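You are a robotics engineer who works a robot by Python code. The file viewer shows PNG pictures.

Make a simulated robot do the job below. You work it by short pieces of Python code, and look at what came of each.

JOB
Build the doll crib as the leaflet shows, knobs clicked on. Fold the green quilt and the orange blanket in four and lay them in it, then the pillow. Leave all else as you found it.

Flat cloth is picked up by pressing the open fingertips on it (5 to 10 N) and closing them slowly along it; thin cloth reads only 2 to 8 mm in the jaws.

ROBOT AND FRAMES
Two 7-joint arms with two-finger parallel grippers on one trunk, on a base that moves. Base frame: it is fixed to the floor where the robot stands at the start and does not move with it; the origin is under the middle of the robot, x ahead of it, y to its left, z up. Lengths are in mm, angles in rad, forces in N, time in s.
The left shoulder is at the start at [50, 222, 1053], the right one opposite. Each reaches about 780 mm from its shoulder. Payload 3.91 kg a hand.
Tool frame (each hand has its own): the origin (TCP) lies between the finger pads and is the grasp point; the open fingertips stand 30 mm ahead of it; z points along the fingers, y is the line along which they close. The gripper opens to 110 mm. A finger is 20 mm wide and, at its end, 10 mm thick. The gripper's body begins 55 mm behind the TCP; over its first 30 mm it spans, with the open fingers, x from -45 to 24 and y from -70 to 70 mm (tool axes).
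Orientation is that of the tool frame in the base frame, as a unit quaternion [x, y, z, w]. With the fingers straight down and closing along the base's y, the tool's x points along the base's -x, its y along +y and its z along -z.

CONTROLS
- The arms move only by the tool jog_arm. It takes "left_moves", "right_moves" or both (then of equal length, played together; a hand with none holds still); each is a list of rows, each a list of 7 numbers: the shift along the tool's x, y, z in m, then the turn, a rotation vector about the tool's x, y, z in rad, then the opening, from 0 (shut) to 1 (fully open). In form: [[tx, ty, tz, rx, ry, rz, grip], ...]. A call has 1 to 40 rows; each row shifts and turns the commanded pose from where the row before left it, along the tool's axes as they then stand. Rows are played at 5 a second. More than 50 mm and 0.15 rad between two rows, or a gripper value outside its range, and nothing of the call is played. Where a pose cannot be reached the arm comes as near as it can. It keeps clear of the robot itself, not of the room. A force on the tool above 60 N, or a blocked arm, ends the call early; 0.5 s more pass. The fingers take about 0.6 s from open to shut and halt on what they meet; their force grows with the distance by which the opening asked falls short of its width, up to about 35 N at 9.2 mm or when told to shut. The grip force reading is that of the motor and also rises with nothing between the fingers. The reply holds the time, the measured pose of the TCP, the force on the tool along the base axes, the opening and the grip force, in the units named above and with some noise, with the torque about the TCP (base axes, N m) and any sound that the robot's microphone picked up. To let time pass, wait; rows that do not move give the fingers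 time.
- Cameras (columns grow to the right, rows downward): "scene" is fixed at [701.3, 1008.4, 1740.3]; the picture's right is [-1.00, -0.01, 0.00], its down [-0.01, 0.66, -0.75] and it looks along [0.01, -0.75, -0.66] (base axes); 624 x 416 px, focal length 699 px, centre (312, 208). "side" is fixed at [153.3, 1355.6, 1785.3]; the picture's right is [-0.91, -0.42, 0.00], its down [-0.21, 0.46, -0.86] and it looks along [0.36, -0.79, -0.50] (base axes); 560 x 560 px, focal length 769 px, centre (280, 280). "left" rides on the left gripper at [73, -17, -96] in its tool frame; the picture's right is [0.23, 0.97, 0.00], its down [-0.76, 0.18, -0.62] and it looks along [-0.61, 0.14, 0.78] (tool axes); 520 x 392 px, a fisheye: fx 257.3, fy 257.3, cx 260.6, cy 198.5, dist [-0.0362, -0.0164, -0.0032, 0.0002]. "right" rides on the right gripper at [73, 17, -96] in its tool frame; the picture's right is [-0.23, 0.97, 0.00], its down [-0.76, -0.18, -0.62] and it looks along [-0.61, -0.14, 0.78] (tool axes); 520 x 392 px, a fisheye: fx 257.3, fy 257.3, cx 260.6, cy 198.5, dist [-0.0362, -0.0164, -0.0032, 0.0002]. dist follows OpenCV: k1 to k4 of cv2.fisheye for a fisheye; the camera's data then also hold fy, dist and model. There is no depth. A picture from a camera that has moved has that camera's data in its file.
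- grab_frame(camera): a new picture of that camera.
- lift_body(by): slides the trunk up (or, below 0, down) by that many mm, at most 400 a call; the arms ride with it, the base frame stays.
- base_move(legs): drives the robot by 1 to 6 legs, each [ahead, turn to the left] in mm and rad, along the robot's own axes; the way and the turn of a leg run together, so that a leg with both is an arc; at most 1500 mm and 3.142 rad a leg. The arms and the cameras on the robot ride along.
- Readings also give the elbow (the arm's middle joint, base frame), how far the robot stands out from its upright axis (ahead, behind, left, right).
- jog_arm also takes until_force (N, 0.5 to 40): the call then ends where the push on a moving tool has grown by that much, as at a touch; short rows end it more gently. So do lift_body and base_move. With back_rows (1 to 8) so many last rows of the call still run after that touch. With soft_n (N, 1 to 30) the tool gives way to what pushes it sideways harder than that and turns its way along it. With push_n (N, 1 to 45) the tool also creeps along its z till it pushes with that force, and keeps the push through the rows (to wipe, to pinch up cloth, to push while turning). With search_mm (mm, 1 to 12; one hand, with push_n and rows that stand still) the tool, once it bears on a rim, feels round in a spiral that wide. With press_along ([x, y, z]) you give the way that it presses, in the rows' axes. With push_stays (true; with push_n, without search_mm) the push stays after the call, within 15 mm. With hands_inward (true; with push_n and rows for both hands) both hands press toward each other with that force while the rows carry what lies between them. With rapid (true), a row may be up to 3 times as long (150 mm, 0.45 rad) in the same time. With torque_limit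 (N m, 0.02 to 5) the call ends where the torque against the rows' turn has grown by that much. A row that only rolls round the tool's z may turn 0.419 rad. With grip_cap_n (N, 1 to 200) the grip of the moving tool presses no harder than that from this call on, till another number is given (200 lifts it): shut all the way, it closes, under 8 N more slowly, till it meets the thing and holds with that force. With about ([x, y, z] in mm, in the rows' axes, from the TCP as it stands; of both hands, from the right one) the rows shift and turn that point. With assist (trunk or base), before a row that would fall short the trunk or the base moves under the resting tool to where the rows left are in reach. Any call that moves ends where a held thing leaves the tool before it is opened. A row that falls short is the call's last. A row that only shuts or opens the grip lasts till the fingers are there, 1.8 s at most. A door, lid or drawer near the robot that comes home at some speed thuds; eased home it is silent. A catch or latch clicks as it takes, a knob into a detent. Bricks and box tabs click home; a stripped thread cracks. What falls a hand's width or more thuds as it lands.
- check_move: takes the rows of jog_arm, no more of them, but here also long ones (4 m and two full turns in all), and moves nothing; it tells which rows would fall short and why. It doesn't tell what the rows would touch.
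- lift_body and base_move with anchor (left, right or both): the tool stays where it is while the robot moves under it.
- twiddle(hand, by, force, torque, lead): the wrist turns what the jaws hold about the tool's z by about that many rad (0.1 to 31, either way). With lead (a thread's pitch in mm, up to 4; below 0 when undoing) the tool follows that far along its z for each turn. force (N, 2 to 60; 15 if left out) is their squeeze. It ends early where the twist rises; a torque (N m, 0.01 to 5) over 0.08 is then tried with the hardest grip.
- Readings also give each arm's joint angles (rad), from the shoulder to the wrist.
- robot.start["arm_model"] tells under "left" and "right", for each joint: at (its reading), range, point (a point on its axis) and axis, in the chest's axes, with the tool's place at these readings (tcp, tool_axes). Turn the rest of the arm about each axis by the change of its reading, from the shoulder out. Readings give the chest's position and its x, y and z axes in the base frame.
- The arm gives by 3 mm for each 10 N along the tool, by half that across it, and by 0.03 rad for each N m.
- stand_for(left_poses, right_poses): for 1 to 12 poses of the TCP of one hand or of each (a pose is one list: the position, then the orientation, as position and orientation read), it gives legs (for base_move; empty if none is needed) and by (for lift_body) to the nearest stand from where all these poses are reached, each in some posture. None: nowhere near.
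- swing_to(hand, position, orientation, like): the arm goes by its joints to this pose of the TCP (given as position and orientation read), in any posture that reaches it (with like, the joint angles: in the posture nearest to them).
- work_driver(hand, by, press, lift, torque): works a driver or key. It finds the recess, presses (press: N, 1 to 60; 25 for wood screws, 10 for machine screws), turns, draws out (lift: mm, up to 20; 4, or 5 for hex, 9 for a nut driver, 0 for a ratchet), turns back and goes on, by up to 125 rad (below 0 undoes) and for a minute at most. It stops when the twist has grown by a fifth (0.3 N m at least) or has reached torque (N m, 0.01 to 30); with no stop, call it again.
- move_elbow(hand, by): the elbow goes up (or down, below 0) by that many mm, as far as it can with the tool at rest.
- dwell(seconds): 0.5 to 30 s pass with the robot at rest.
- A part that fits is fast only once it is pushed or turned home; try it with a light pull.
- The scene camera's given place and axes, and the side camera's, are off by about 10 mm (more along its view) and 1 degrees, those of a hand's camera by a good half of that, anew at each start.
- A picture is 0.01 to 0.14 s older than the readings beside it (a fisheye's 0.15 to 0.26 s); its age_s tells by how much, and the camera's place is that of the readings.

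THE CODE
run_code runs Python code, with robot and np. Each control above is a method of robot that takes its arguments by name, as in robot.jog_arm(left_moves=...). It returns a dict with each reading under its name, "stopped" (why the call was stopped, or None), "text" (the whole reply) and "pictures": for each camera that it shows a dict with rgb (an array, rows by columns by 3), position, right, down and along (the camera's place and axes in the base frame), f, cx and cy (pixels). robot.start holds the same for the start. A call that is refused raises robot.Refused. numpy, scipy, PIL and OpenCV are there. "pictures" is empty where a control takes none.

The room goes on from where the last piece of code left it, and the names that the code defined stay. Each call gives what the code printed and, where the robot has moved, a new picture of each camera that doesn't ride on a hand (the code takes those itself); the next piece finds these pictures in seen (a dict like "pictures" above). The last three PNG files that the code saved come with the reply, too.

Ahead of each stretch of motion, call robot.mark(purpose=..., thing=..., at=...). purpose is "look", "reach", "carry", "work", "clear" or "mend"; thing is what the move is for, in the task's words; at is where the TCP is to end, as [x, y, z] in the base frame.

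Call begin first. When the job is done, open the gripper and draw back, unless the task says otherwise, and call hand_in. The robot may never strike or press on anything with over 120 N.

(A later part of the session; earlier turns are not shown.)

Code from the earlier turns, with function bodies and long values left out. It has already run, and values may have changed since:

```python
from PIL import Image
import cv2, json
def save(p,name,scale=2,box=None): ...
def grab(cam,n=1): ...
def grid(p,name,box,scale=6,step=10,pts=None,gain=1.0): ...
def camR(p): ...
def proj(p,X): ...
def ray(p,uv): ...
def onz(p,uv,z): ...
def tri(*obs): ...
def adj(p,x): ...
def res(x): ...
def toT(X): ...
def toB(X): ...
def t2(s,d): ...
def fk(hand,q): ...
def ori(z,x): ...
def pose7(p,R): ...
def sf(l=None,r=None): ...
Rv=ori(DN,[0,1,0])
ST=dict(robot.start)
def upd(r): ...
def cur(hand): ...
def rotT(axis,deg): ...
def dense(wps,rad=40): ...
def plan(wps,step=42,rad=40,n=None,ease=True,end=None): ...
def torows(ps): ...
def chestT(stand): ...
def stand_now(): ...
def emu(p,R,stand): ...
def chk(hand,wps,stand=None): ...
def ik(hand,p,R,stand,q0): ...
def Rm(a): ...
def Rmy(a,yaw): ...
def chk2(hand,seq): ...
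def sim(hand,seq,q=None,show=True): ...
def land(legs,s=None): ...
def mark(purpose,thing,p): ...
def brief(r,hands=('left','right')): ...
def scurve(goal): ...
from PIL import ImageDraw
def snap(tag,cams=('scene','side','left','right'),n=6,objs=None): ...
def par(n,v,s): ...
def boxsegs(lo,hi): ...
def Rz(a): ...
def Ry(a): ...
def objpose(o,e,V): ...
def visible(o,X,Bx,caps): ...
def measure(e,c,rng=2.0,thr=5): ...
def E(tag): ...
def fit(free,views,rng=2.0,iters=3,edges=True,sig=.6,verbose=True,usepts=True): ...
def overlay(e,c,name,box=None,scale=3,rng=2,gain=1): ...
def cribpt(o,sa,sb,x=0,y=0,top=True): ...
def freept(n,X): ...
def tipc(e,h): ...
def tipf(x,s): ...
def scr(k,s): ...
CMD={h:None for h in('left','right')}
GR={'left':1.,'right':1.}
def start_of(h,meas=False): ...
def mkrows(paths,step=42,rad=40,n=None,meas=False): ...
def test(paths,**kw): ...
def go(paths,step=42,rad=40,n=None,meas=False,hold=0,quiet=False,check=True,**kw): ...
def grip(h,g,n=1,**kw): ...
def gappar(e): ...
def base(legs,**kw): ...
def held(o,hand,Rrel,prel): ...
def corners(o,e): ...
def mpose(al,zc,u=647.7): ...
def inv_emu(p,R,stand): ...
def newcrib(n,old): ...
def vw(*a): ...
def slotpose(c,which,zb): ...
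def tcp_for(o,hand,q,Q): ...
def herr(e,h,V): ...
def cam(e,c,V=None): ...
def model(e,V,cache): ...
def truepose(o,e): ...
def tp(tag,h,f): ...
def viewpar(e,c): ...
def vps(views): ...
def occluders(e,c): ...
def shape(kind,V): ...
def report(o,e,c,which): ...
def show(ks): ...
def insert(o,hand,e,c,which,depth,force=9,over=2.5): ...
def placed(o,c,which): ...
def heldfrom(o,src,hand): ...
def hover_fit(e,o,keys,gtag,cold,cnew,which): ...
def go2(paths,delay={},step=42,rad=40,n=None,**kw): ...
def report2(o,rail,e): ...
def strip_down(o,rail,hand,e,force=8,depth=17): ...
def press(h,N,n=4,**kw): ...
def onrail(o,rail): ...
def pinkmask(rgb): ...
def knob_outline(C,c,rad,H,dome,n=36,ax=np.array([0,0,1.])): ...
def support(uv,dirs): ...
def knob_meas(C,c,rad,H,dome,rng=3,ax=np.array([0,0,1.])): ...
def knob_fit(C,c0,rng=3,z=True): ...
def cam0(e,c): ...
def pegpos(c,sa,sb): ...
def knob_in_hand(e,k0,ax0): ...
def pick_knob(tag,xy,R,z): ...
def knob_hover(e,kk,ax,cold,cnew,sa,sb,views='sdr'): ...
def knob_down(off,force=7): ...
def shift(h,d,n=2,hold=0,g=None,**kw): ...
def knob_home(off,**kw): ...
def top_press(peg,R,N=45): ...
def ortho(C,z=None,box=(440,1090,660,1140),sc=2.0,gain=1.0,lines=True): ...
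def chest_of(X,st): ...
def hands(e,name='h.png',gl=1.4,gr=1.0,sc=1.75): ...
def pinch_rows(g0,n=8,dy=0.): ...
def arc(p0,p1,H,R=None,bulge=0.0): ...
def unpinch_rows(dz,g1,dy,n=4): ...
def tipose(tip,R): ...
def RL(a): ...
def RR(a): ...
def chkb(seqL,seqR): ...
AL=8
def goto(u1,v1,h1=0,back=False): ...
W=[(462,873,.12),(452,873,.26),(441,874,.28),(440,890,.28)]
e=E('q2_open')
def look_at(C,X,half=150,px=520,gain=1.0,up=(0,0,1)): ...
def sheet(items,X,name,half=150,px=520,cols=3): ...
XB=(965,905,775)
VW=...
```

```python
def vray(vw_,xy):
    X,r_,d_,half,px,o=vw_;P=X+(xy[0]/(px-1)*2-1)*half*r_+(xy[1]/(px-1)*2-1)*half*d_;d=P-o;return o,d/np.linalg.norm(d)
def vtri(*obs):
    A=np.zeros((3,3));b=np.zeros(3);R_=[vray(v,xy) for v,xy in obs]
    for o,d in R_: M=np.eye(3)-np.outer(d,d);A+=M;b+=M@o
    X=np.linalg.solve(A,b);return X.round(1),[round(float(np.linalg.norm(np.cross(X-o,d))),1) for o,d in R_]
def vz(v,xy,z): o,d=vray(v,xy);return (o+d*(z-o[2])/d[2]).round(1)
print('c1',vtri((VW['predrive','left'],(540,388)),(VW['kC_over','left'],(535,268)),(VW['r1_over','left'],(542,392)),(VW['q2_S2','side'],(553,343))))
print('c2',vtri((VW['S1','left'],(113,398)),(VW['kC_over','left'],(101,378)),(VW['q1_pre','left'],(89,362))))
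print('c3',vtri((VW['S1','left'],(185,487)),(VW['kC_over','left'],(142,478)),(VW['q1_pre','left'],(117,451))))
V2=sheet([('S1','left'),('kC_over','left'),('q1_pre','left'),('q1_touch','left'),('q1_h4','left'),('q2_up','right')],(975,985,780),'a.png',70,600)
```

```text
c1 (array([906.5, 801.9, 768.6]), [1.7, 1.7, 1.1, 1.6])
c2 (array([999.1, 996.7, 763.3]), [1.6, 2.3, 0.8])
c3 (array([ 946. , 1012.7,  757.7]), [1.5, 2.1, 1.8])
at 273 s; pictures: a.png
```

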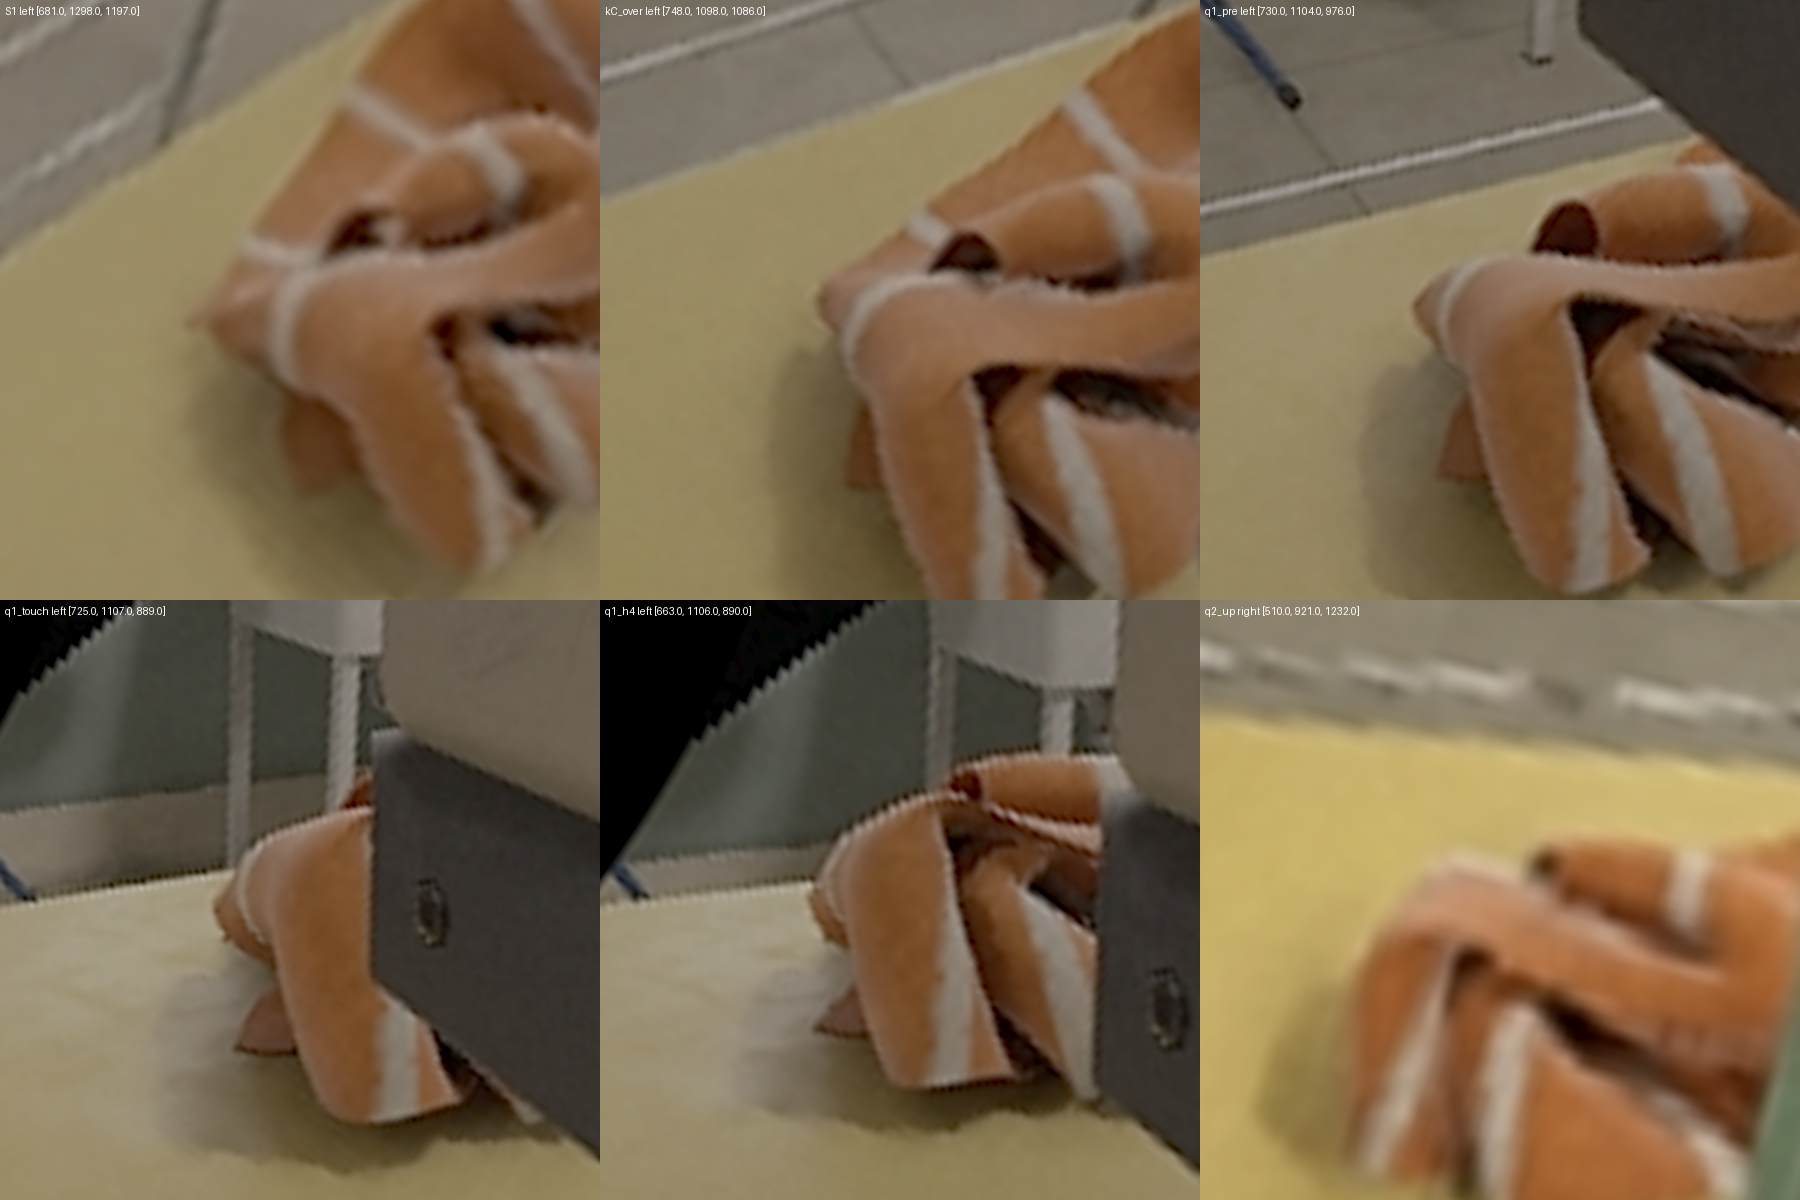

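```python
S3=(215,895,48,1154.3);S1=(215,895,0,1154.3)
def rel(x,y,z,st=None):
    o,Q=chestT(stand_now() if st is None else st);return o+Q@np.array([x,y,0])+[0,0,z-o[2]]
RLs=lambda a: rotT([1,0,0],-a)@Rv   # fingers lean toward -v
print(RLs(60)[:,2],RLs(60)[:,0])
Rr=rotT([0,0,1],-48)@Rv
R_=[((596,440,1005),RR(AL)),(rel(410,-300,1020),Rv),(rel(400,-480,1010),Rr),((936,822,880),Rv,S3),((936,822,790),Rv,S3),((800,880,1100),Rv,S3),((640,880,1220),Rv,S3)]
L=[((698,560,1005),RL(AL)),(rel(440,200,1020),Rv),(rel(400,330,1020),Rv)]+[(rel(400,330,1020),Rv)]*4
print(chkb(L,R_))
R_=R_[:3]+[((620,840,1220),Rv,S1)]*3+[((620,815,1130),Rv,S1)]
L=L[:3]+[((620,1030,980),RLs(70),S1),((620,880,950),RLs(70),S1),((620,1000,1080),RLs(35),S1),((620,1050,1130),Rv,S1)]
print(chkb(L,R_))
```

```text
[ 0.   -0.87 -0.5 ] [ 0.    0.5  -0.87]
right hand would fall short: row 7 (row 7: joint 1, 6 at its end (1 is at the shoulder); short by 11.0 mm and 0.0 rad; another posture of the arm reaches the last pose; with assist the robot looks for a place from which the rows are in reach)
every row is in reach
at 273 s; pictures: scene, side
```

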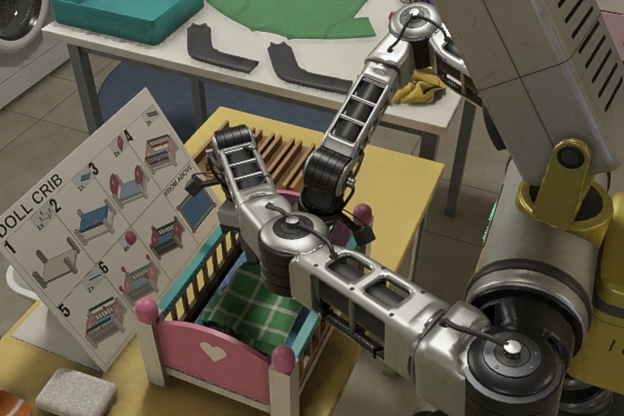

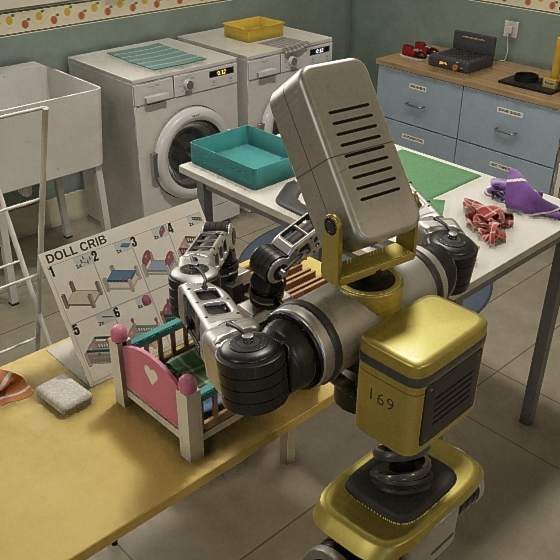

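```python
mark('clear','green quilt',(596,430,1005))
r=go({'left':[((700,520,1002),RL(AL),.3)],'right':[((594,438,1002),RR(AL),.3)]},step=36,meas=True)
snap('q2_done');e=E('q2_done');hands(e)
bx=(520,780,330,700)
Image.fromarray(np.concatenate([ortho(cam(e,'left'),z=838,box=bx,sc=2.4,gain=1.7),ortho(cam(e,'right'),z=838,box=bx,sc=2.4,gain=1.3)],1)).save('o.png')
```

```text
t 274.4 stopped: None
  left [ 701.   520.6 1002.1] z [-0.142, -0.001, -0.99] x [0.99, -0.007, -0.142] F [1.1 0.9 2.4] M [-0.14  0.11 -0.13] gap 33.4 0.0 q [1.637, 0.009, -1.571, 1.009, 1.749, -1.684, -2.15]
  right [ 594.4  437.7 1002.7] z [0.14, 0.001, -0.99] x [-0.99, 0.003, -0.14] F [-0.1 -0.4  0. ] M [-0.1   0.16 -0.01] gap 33.4 0.0 q [1.887, 0.644, -1.806, 2.084, -1.51, 1.391, -1.709]
  > left joints allow a turn about the tool's z of: [0.873, -5.236]
  > right joints allow a turn about the tool's z of: [4.712, -1.222]
at 274 s; pictures: scene, side, h.png, o.png
```

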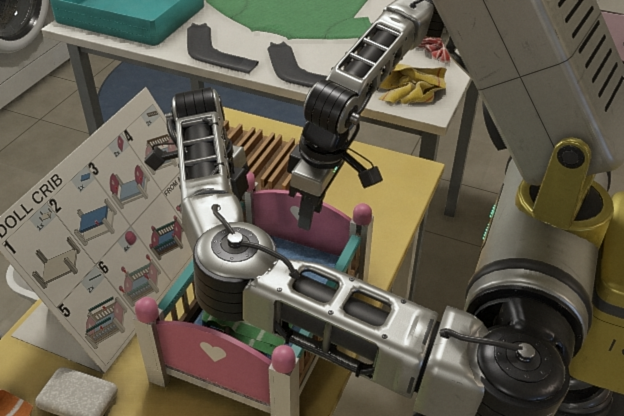

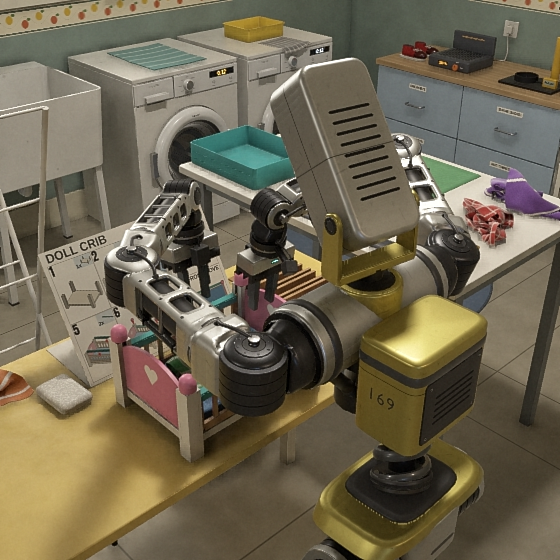

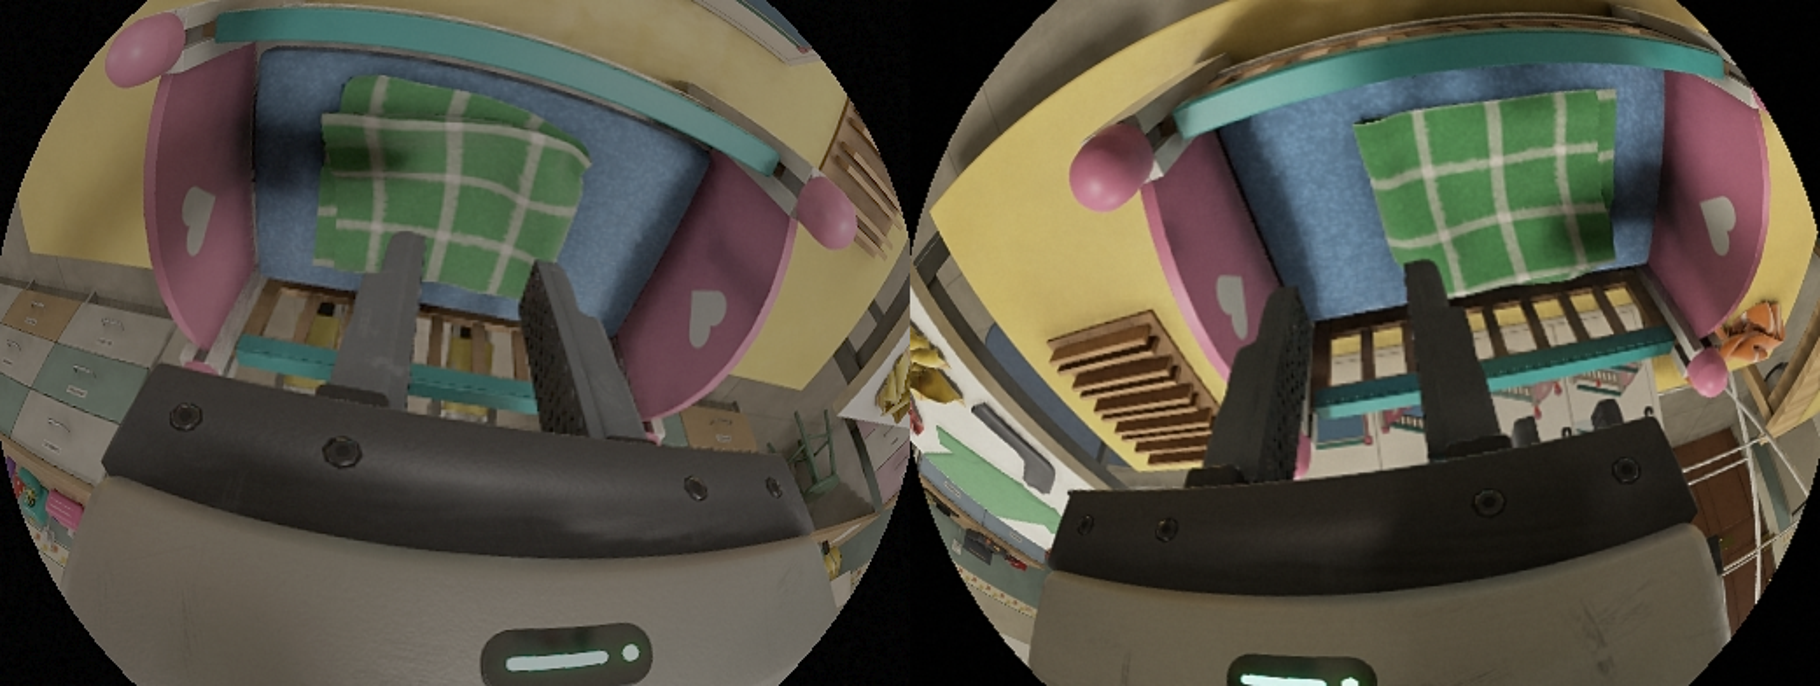

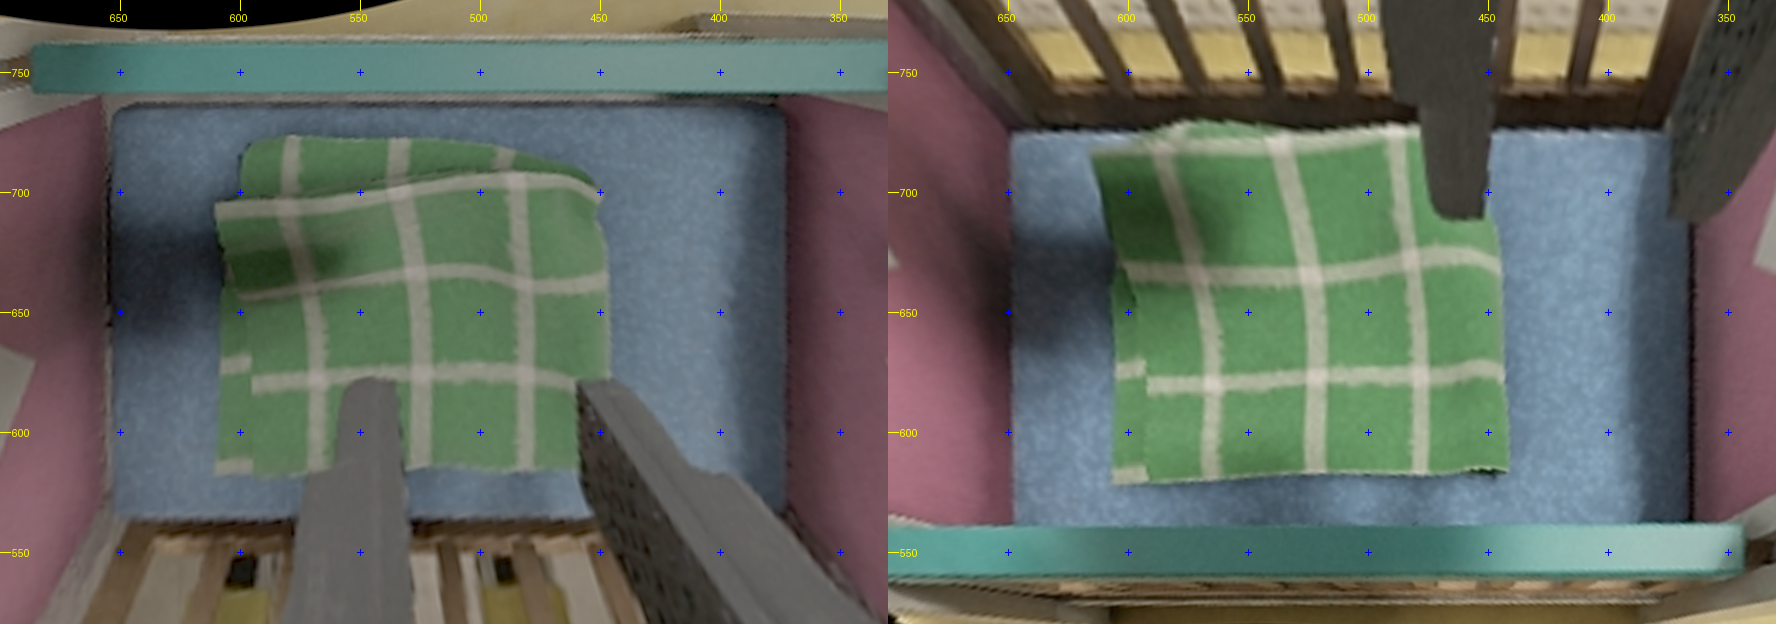

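```python
mark('reach','orange blanket',(936,822,793))
GB=0.30
Lp=[((690,650,1020),rotT([0,0,1],15)@RL(5)),(rel(400,330,1030),Rv,.45)]
Rp=[((596,330,1020),rotT([0,0,1],-15)@RR(5)),(rel(410,-330,1020),Rv),(rel(400,-480,1010),Rr,GB)]
r=go({'left':Lp,'right':Rp},step=46,meas=True)
r=goto(215,895,48)
snap('b_S3');e=E('b_S3');hands(e)
```

```text
t 279.0 stopped: None
  left [ 603.1  876.  1030.8] z [-0.004, -0.002, -1.0] x [-0.002, 1.0, -0.002] F [-0.5  1.2  2.5] M [ 0.01 -0.18  0.02] gap 49.4 0.0 q [1.775, 1.23, -1.604, 1.913, 1.691, -1.698, -0.892]
  right [ 613.9   65.9 1009.3] z [-0.002, 0.003, -1.0] x [0.741, 0.672, 0.001] F [-0.8  0.1  0.5] M [0.06 0.04 0.08] gap 33.4 0.0 q [1.979, 1.41, -1.906, 1.6, -1.503, 1.637, -0.541]
  > left joints allow a turn about the tool's z of: [2.094, -3.84]
  > right joints allow a turn about the tool's z of: [3.491, -2.443]
t 287.1 stopped: None
  left [ 267.5 1410.4 1030.5] z [-0.003, -0.004, -1.0] x [-0.71, 0.704, -0.001] F [-0.5  1.6  2.4] M [-0.18 -0.01  0.  ] gap 49.4 0.3 q [1.772, 1.229, -1.602, 1.911, 1.689, -1.698, -0.892]
  right [ 849.1  846.7 1009.5] z [-0.001, -0.002, -1.0] x [0.053, 0.999, -0.002] F [-0.5 -0.9 -0.9] M [ 0.   -0.12 -0.04] gap 33.4 0.0 q [1.976, 1.408, -1.902, 1.599, -1.504, 1.639, -0.536]
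[ 226.3  894.7   45.8 1158.9]
at 287 s; pictures: scene, side, h.png
```

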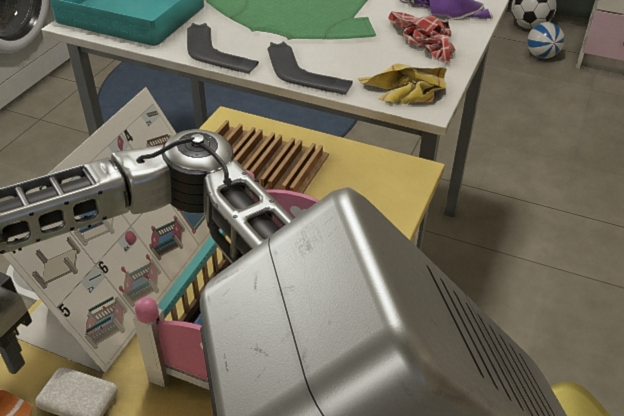

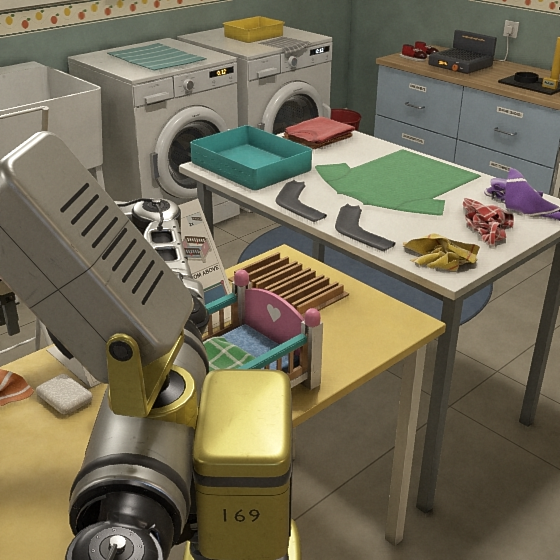

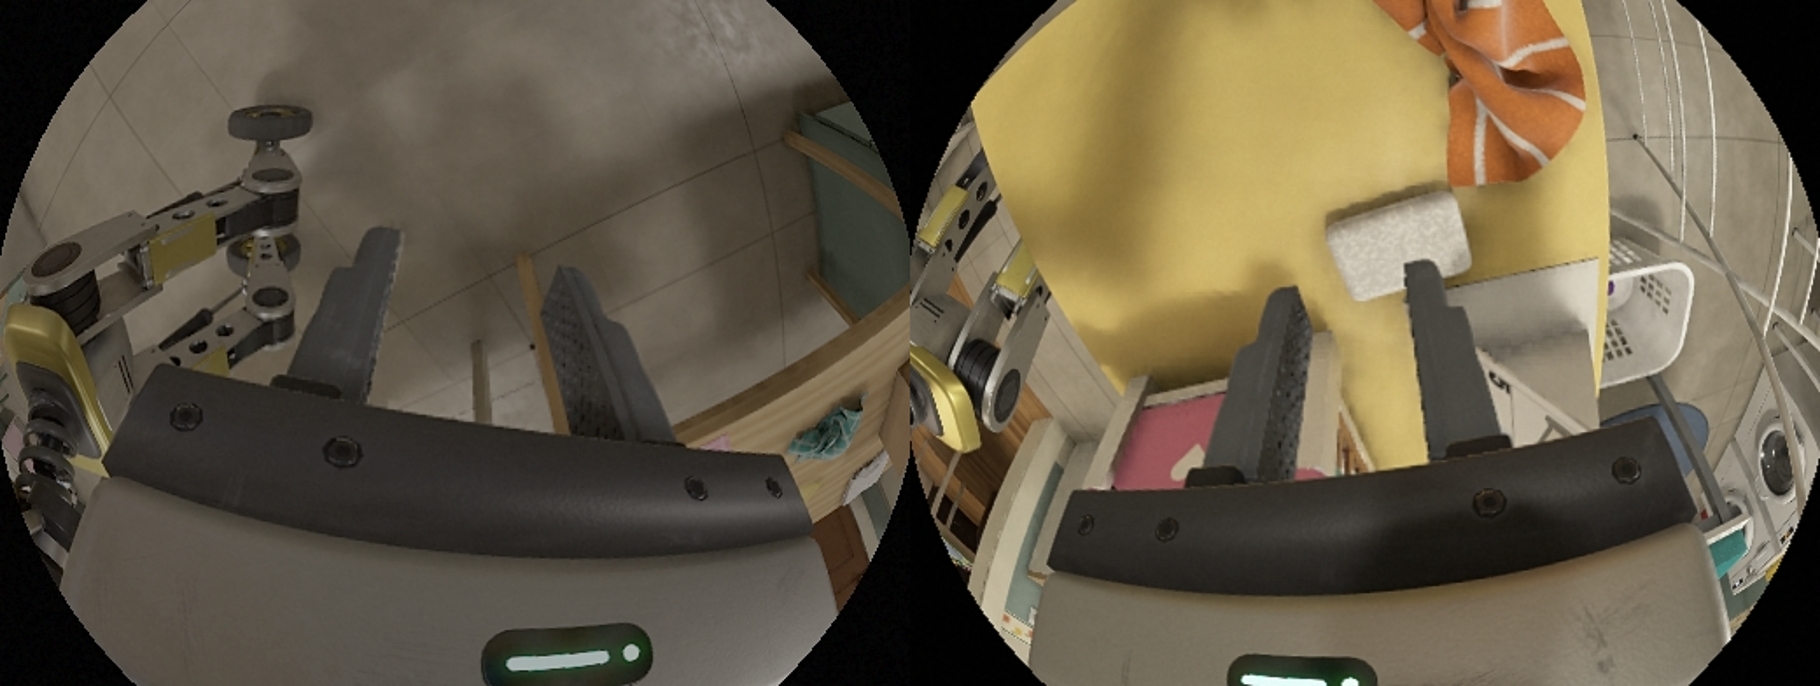

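```python
r=go({'right':[((925,826,900),Rv,GB),((934,824,862),Rv,GB)]},step=34,meas=True,hold=1)
print(toT(ST['right_elbow']))
snap('b_pre');e=E('b_pre');hands(e)
bx=(870,1060,760,950)
Image.fromarray(np.concatenate([ortho(cam(E('b_S3'),'right'),z=764,box=bx,sc=4),ortho(cam(e,'right'),z=764,box=bx,sc=4)],1)).save('o.png')
```

```text
t 289.1 stopped: None
  right [933.7 823.7 861.6] z [0.001, 0.002, -1.0] x [0.0, 1.0, 0.002] F [0.9 0.2 0.4] M [-0.13  0.23  0.1 ] gap 33.4 0.0 q [1.553, 1.187, -1.967, 1.051, -1.361, 1.211, -0.944]
  > right joints allow a turn about the tool's z of: [4.014, -1.92]
[ 702.45  680.03 1149.  ]
at 289 s; pictures: scene, side, h.png, o.png
```

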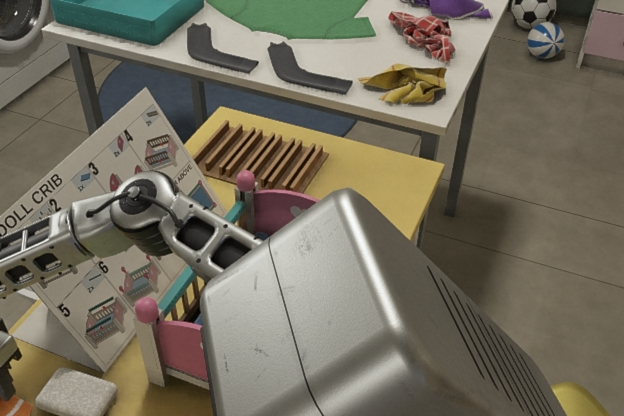

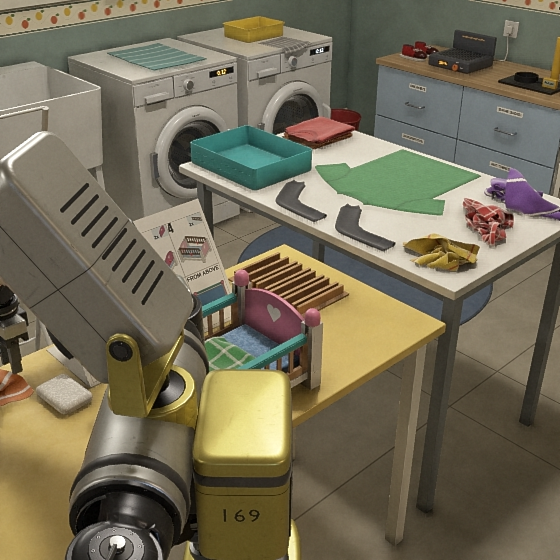

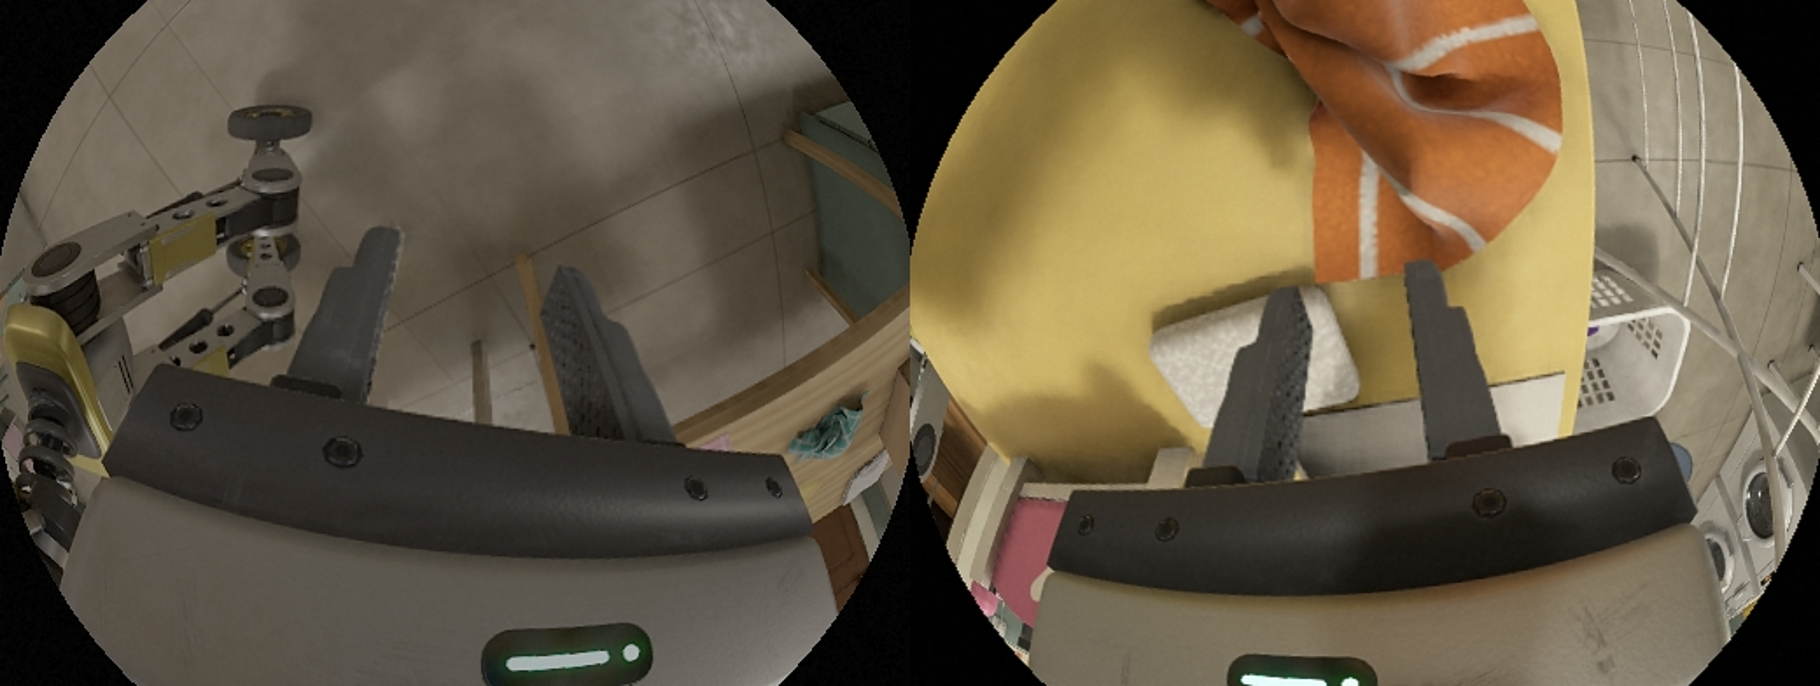

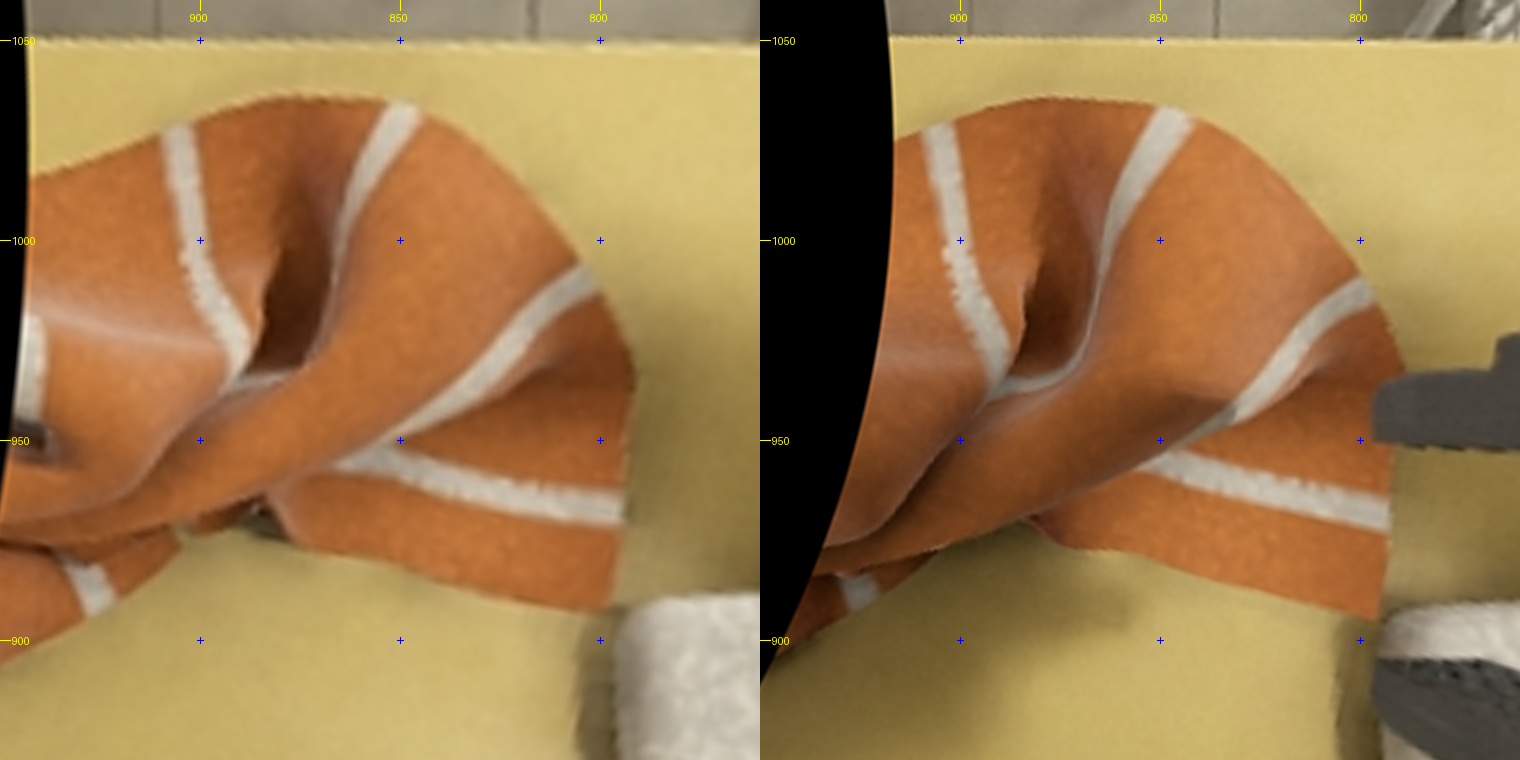

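```python
Rb=rotT([0,0,1],-10)@Rv
r=go({'right':[((936.5,813.5,825),Rb,GB),((936.5,813,795),Rb,GB)]},step=22,rad=10,meas=True)
r=upd(robot.jog_arm(right_moves=[[0,0,0,0,0,0,GB]]*6,push_n=8));CMD['right']=None;brief(r,['right'])
snap('b_touch',('right',));a=E('b_touch')['pics']['right']['rgb']
if cur('right')[0][2]<794 and toT(ST['right_wrist_force'])[2]>4.5:
    mark('work','orange blanket',cur('right')[0])
    r=upd(robot.jog_arm(right_moves=pinch_rows(GB,5,6)[:-1],push_n=8));GR['right']=0;brief(r,['right'])
snap('b_pinch',('right',));b=E('b_pinch')['pics']['right']['rgb']
Image.fromarray(np.concatenate([a,b],1)).resize((1820,686),Image.BICUBIC).save('h.png')
```

```text
t 291.0 stopped: None
  right [936.4 813.  795.3] z [-0.004, 0.001, -1.0] x [0.175, 0.985, 0.0] F [ 0.1 -0.9 -0.5] M [0.02 0.06 0.16] gap 30.5 0.1 q [1.381, 1.091, -2.012, 0.881, -1.22, 1.056, -0.881]
  > right joints allow a turn about the tool's z of: [3.84, -2.094]
t 292.9 stopped: None
  right [936.3 813.5 791.6] z [-0.001, -0.002, -1.0] x [0.176, 0.984, -0.002] F [-1.1 -2.1  6.4] M [ 0.07 -0.18  0.12] gap 30.5 0.1 q [1.365, 1.082, -2.007, 0.869, -1.216, 1.045, -0.881]
  > right joints allow a turn about the tool's z of: [4.014, -2.094]
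t 294.5 stopped: None
  right [941.8 812.4 791.7] z [-0.003, 0.003, -1.0] x [0.173, 0.985, 0.002] F [-2.1 -0.3  8.2] M [-0.28  0.08  0.02] gap 2.4 33.6 q [1.349, 1.061, -1.995, 0.813, -1.194, 1.058, -0.923]
  > right joints allow a turn about the tool's z of: [4.014, -2.094]
at 295 s; pictures: scene, side, h.png
```

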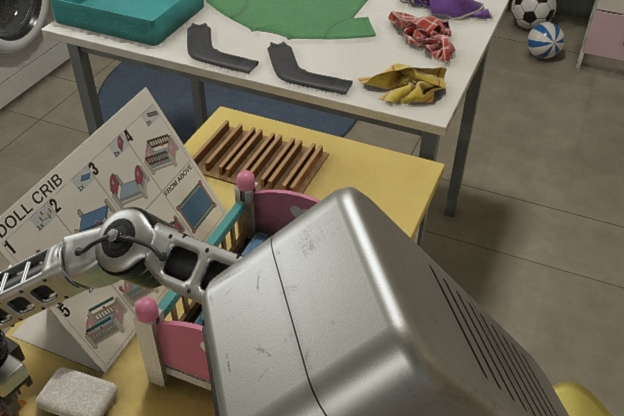

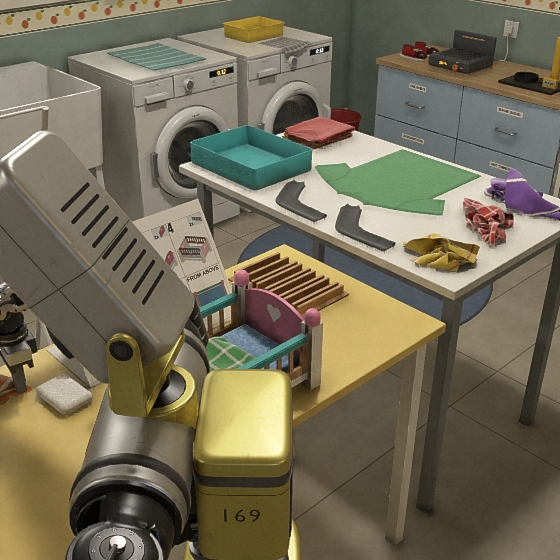

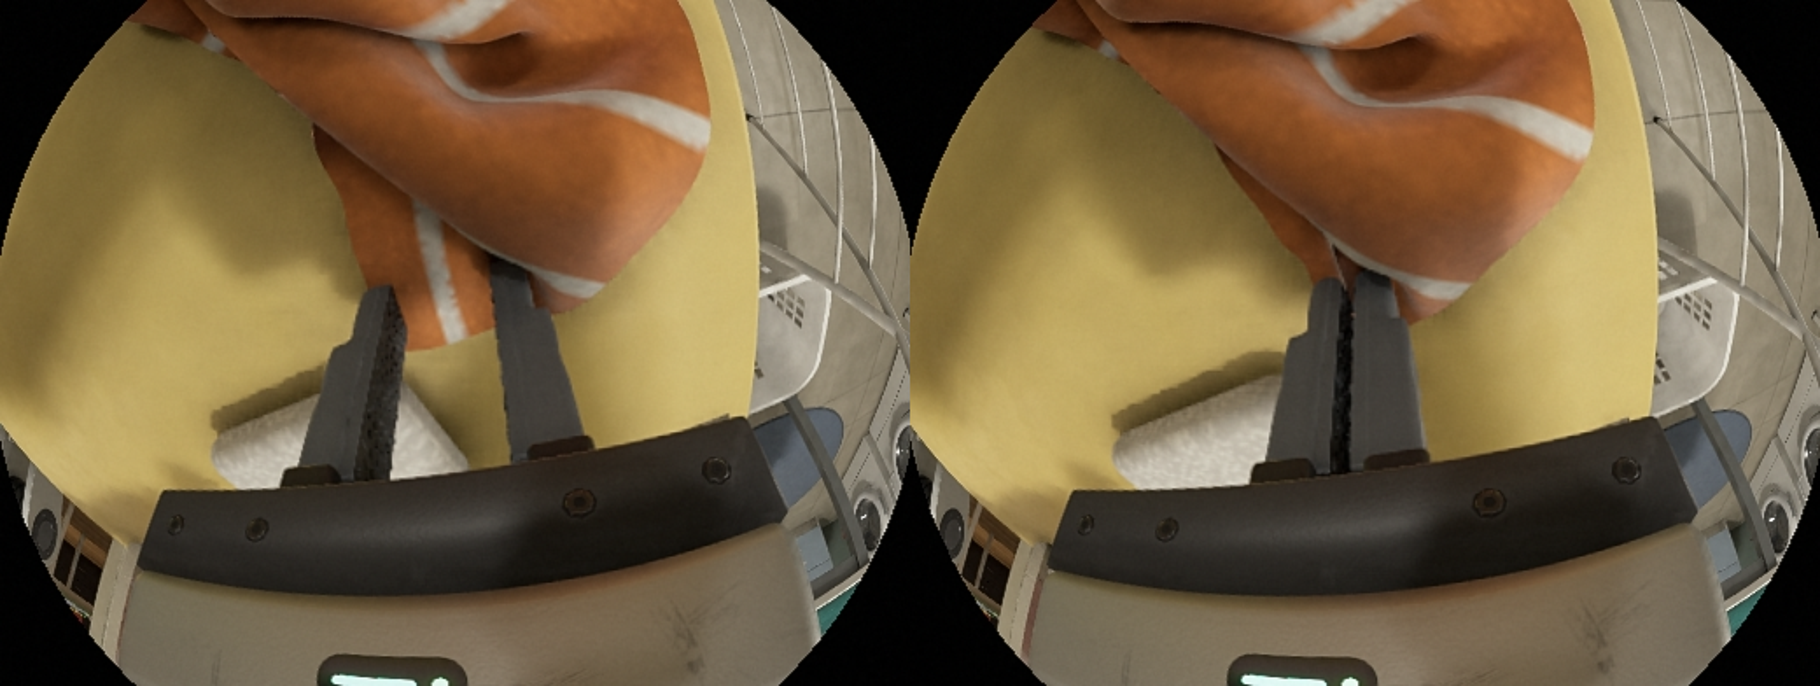

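```python
p,R=cur('right');CMD['right']=(p-[0,0,3],R)
Wp=[((938,825,850),Rb),((890,890,990),Rv),((800,900,1130),Rv),((720,890,1205),Rv)]
print(chk('right',Wp))
mark('work','orange blanket',Wp[-1][0])
r=go({'right':Wp},step=30,hold=3)
snap('b_up');e=E('b_up');hands(e)
```

```text
every row is in reach
t 298.8 stopped: None
  right [ 719.3  891.5 1203.1] z [0.003, -0.007, -1.0] x [0.0, 1.0, -0.007] F [ 0.3 -0.4  0. ] M [ 0.19  0.08 -0.06] gap 2.4 33.6 q [2.592, 1.192, -1.998, 1.796, -1.094, 2.012, -0.141]
  > right joints allow a turn about the tool's z of: [3.142, -2.793]
at 303 s; pictures: scene, side, h.png
```

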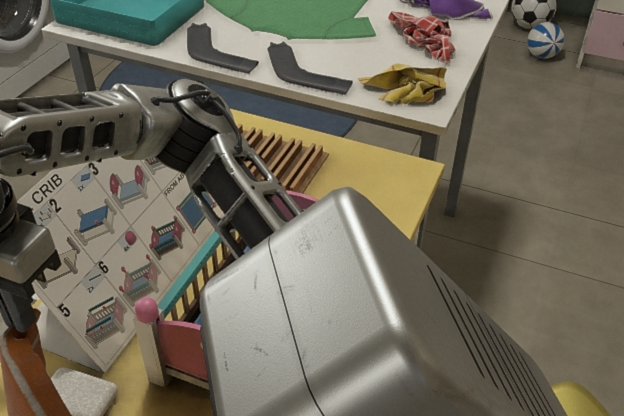

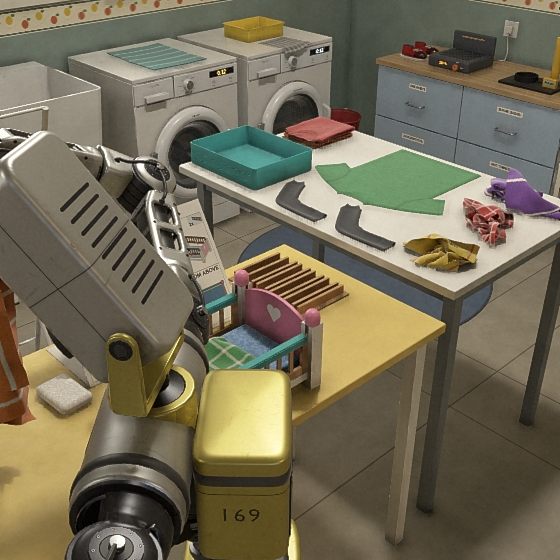

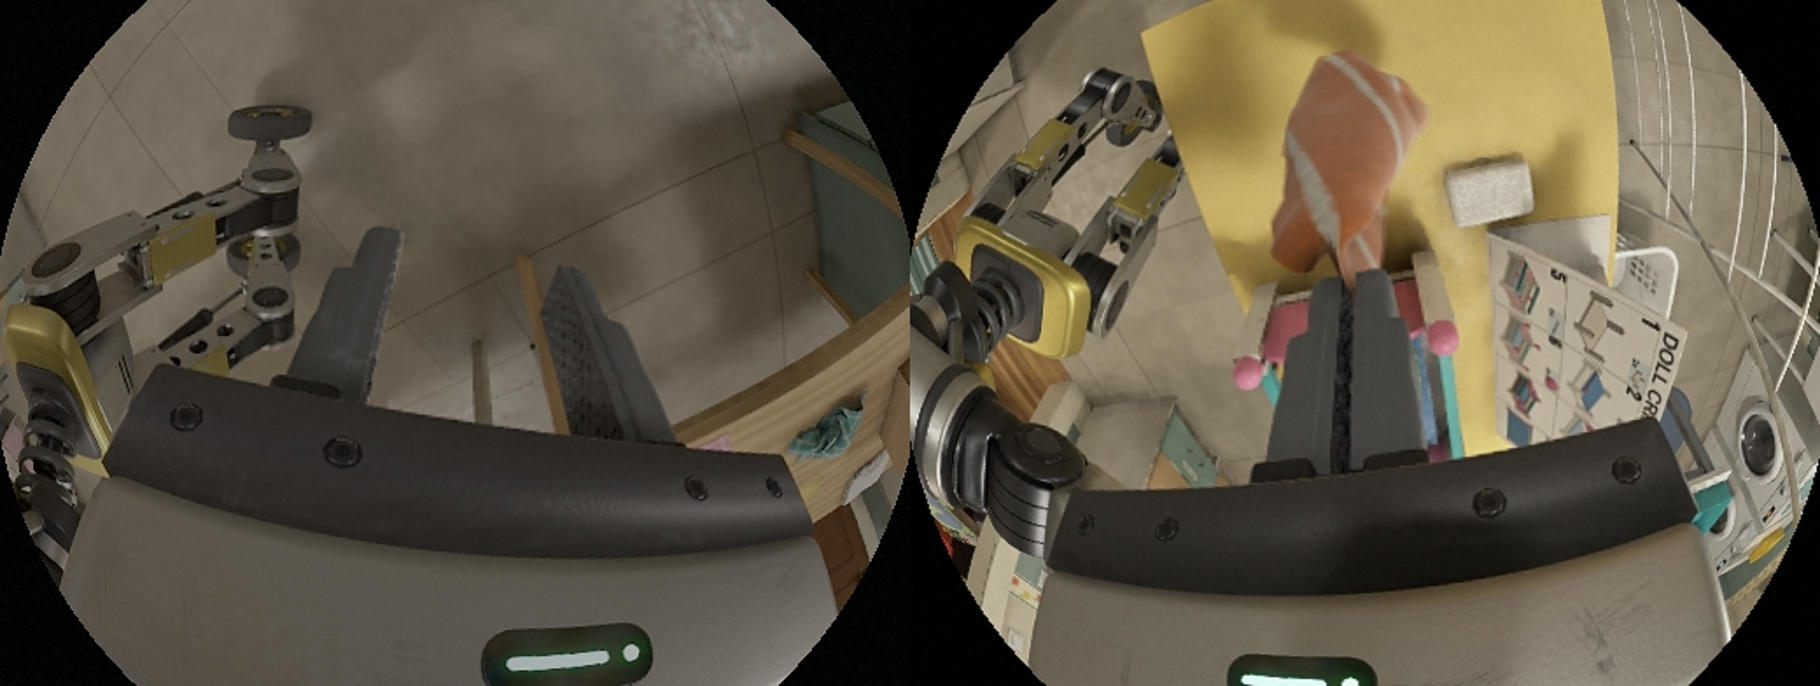

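```python
mark('reach','orange blanket',(700,950,950))
r=base([[0,float(np.radians(-stand_now()[2]))]],anchor='right')
snap('b_hang');e=E('b_hang');hands(e)
save(e['pics']['side'],'d.png',5,(0,230,140,470))
```

```text
t 310.5 stopped: None
  left [ 627.2 1221.3 1030. ] z [-0.006, 0.002, -1.0] x [0.019, 1.0, 0.002] F [-0.1  0.9  2.5] M [-0.03 -0.13  0.08] gap 49.4 0.0 q [1.754, 1.229, -1.588, 1.913, 1.684, -1.702, -0.892]
  right [ 719.7  887.7 1203.4] z [0.006, -0.002, -1.0] x [0.012, 1.0, -0.002] F [-1.2 -0.3  0.6] M [ 0.2  -0.24 -0.08] gap 2.4 33.0 q [2.157, 0.009, -1.792, 0.883, -0.99, 1.784, -0.696]
[ 226.   895.    -0.5 1160.3]
at 311 s; pictures: scene, side, h.png, d.png
```

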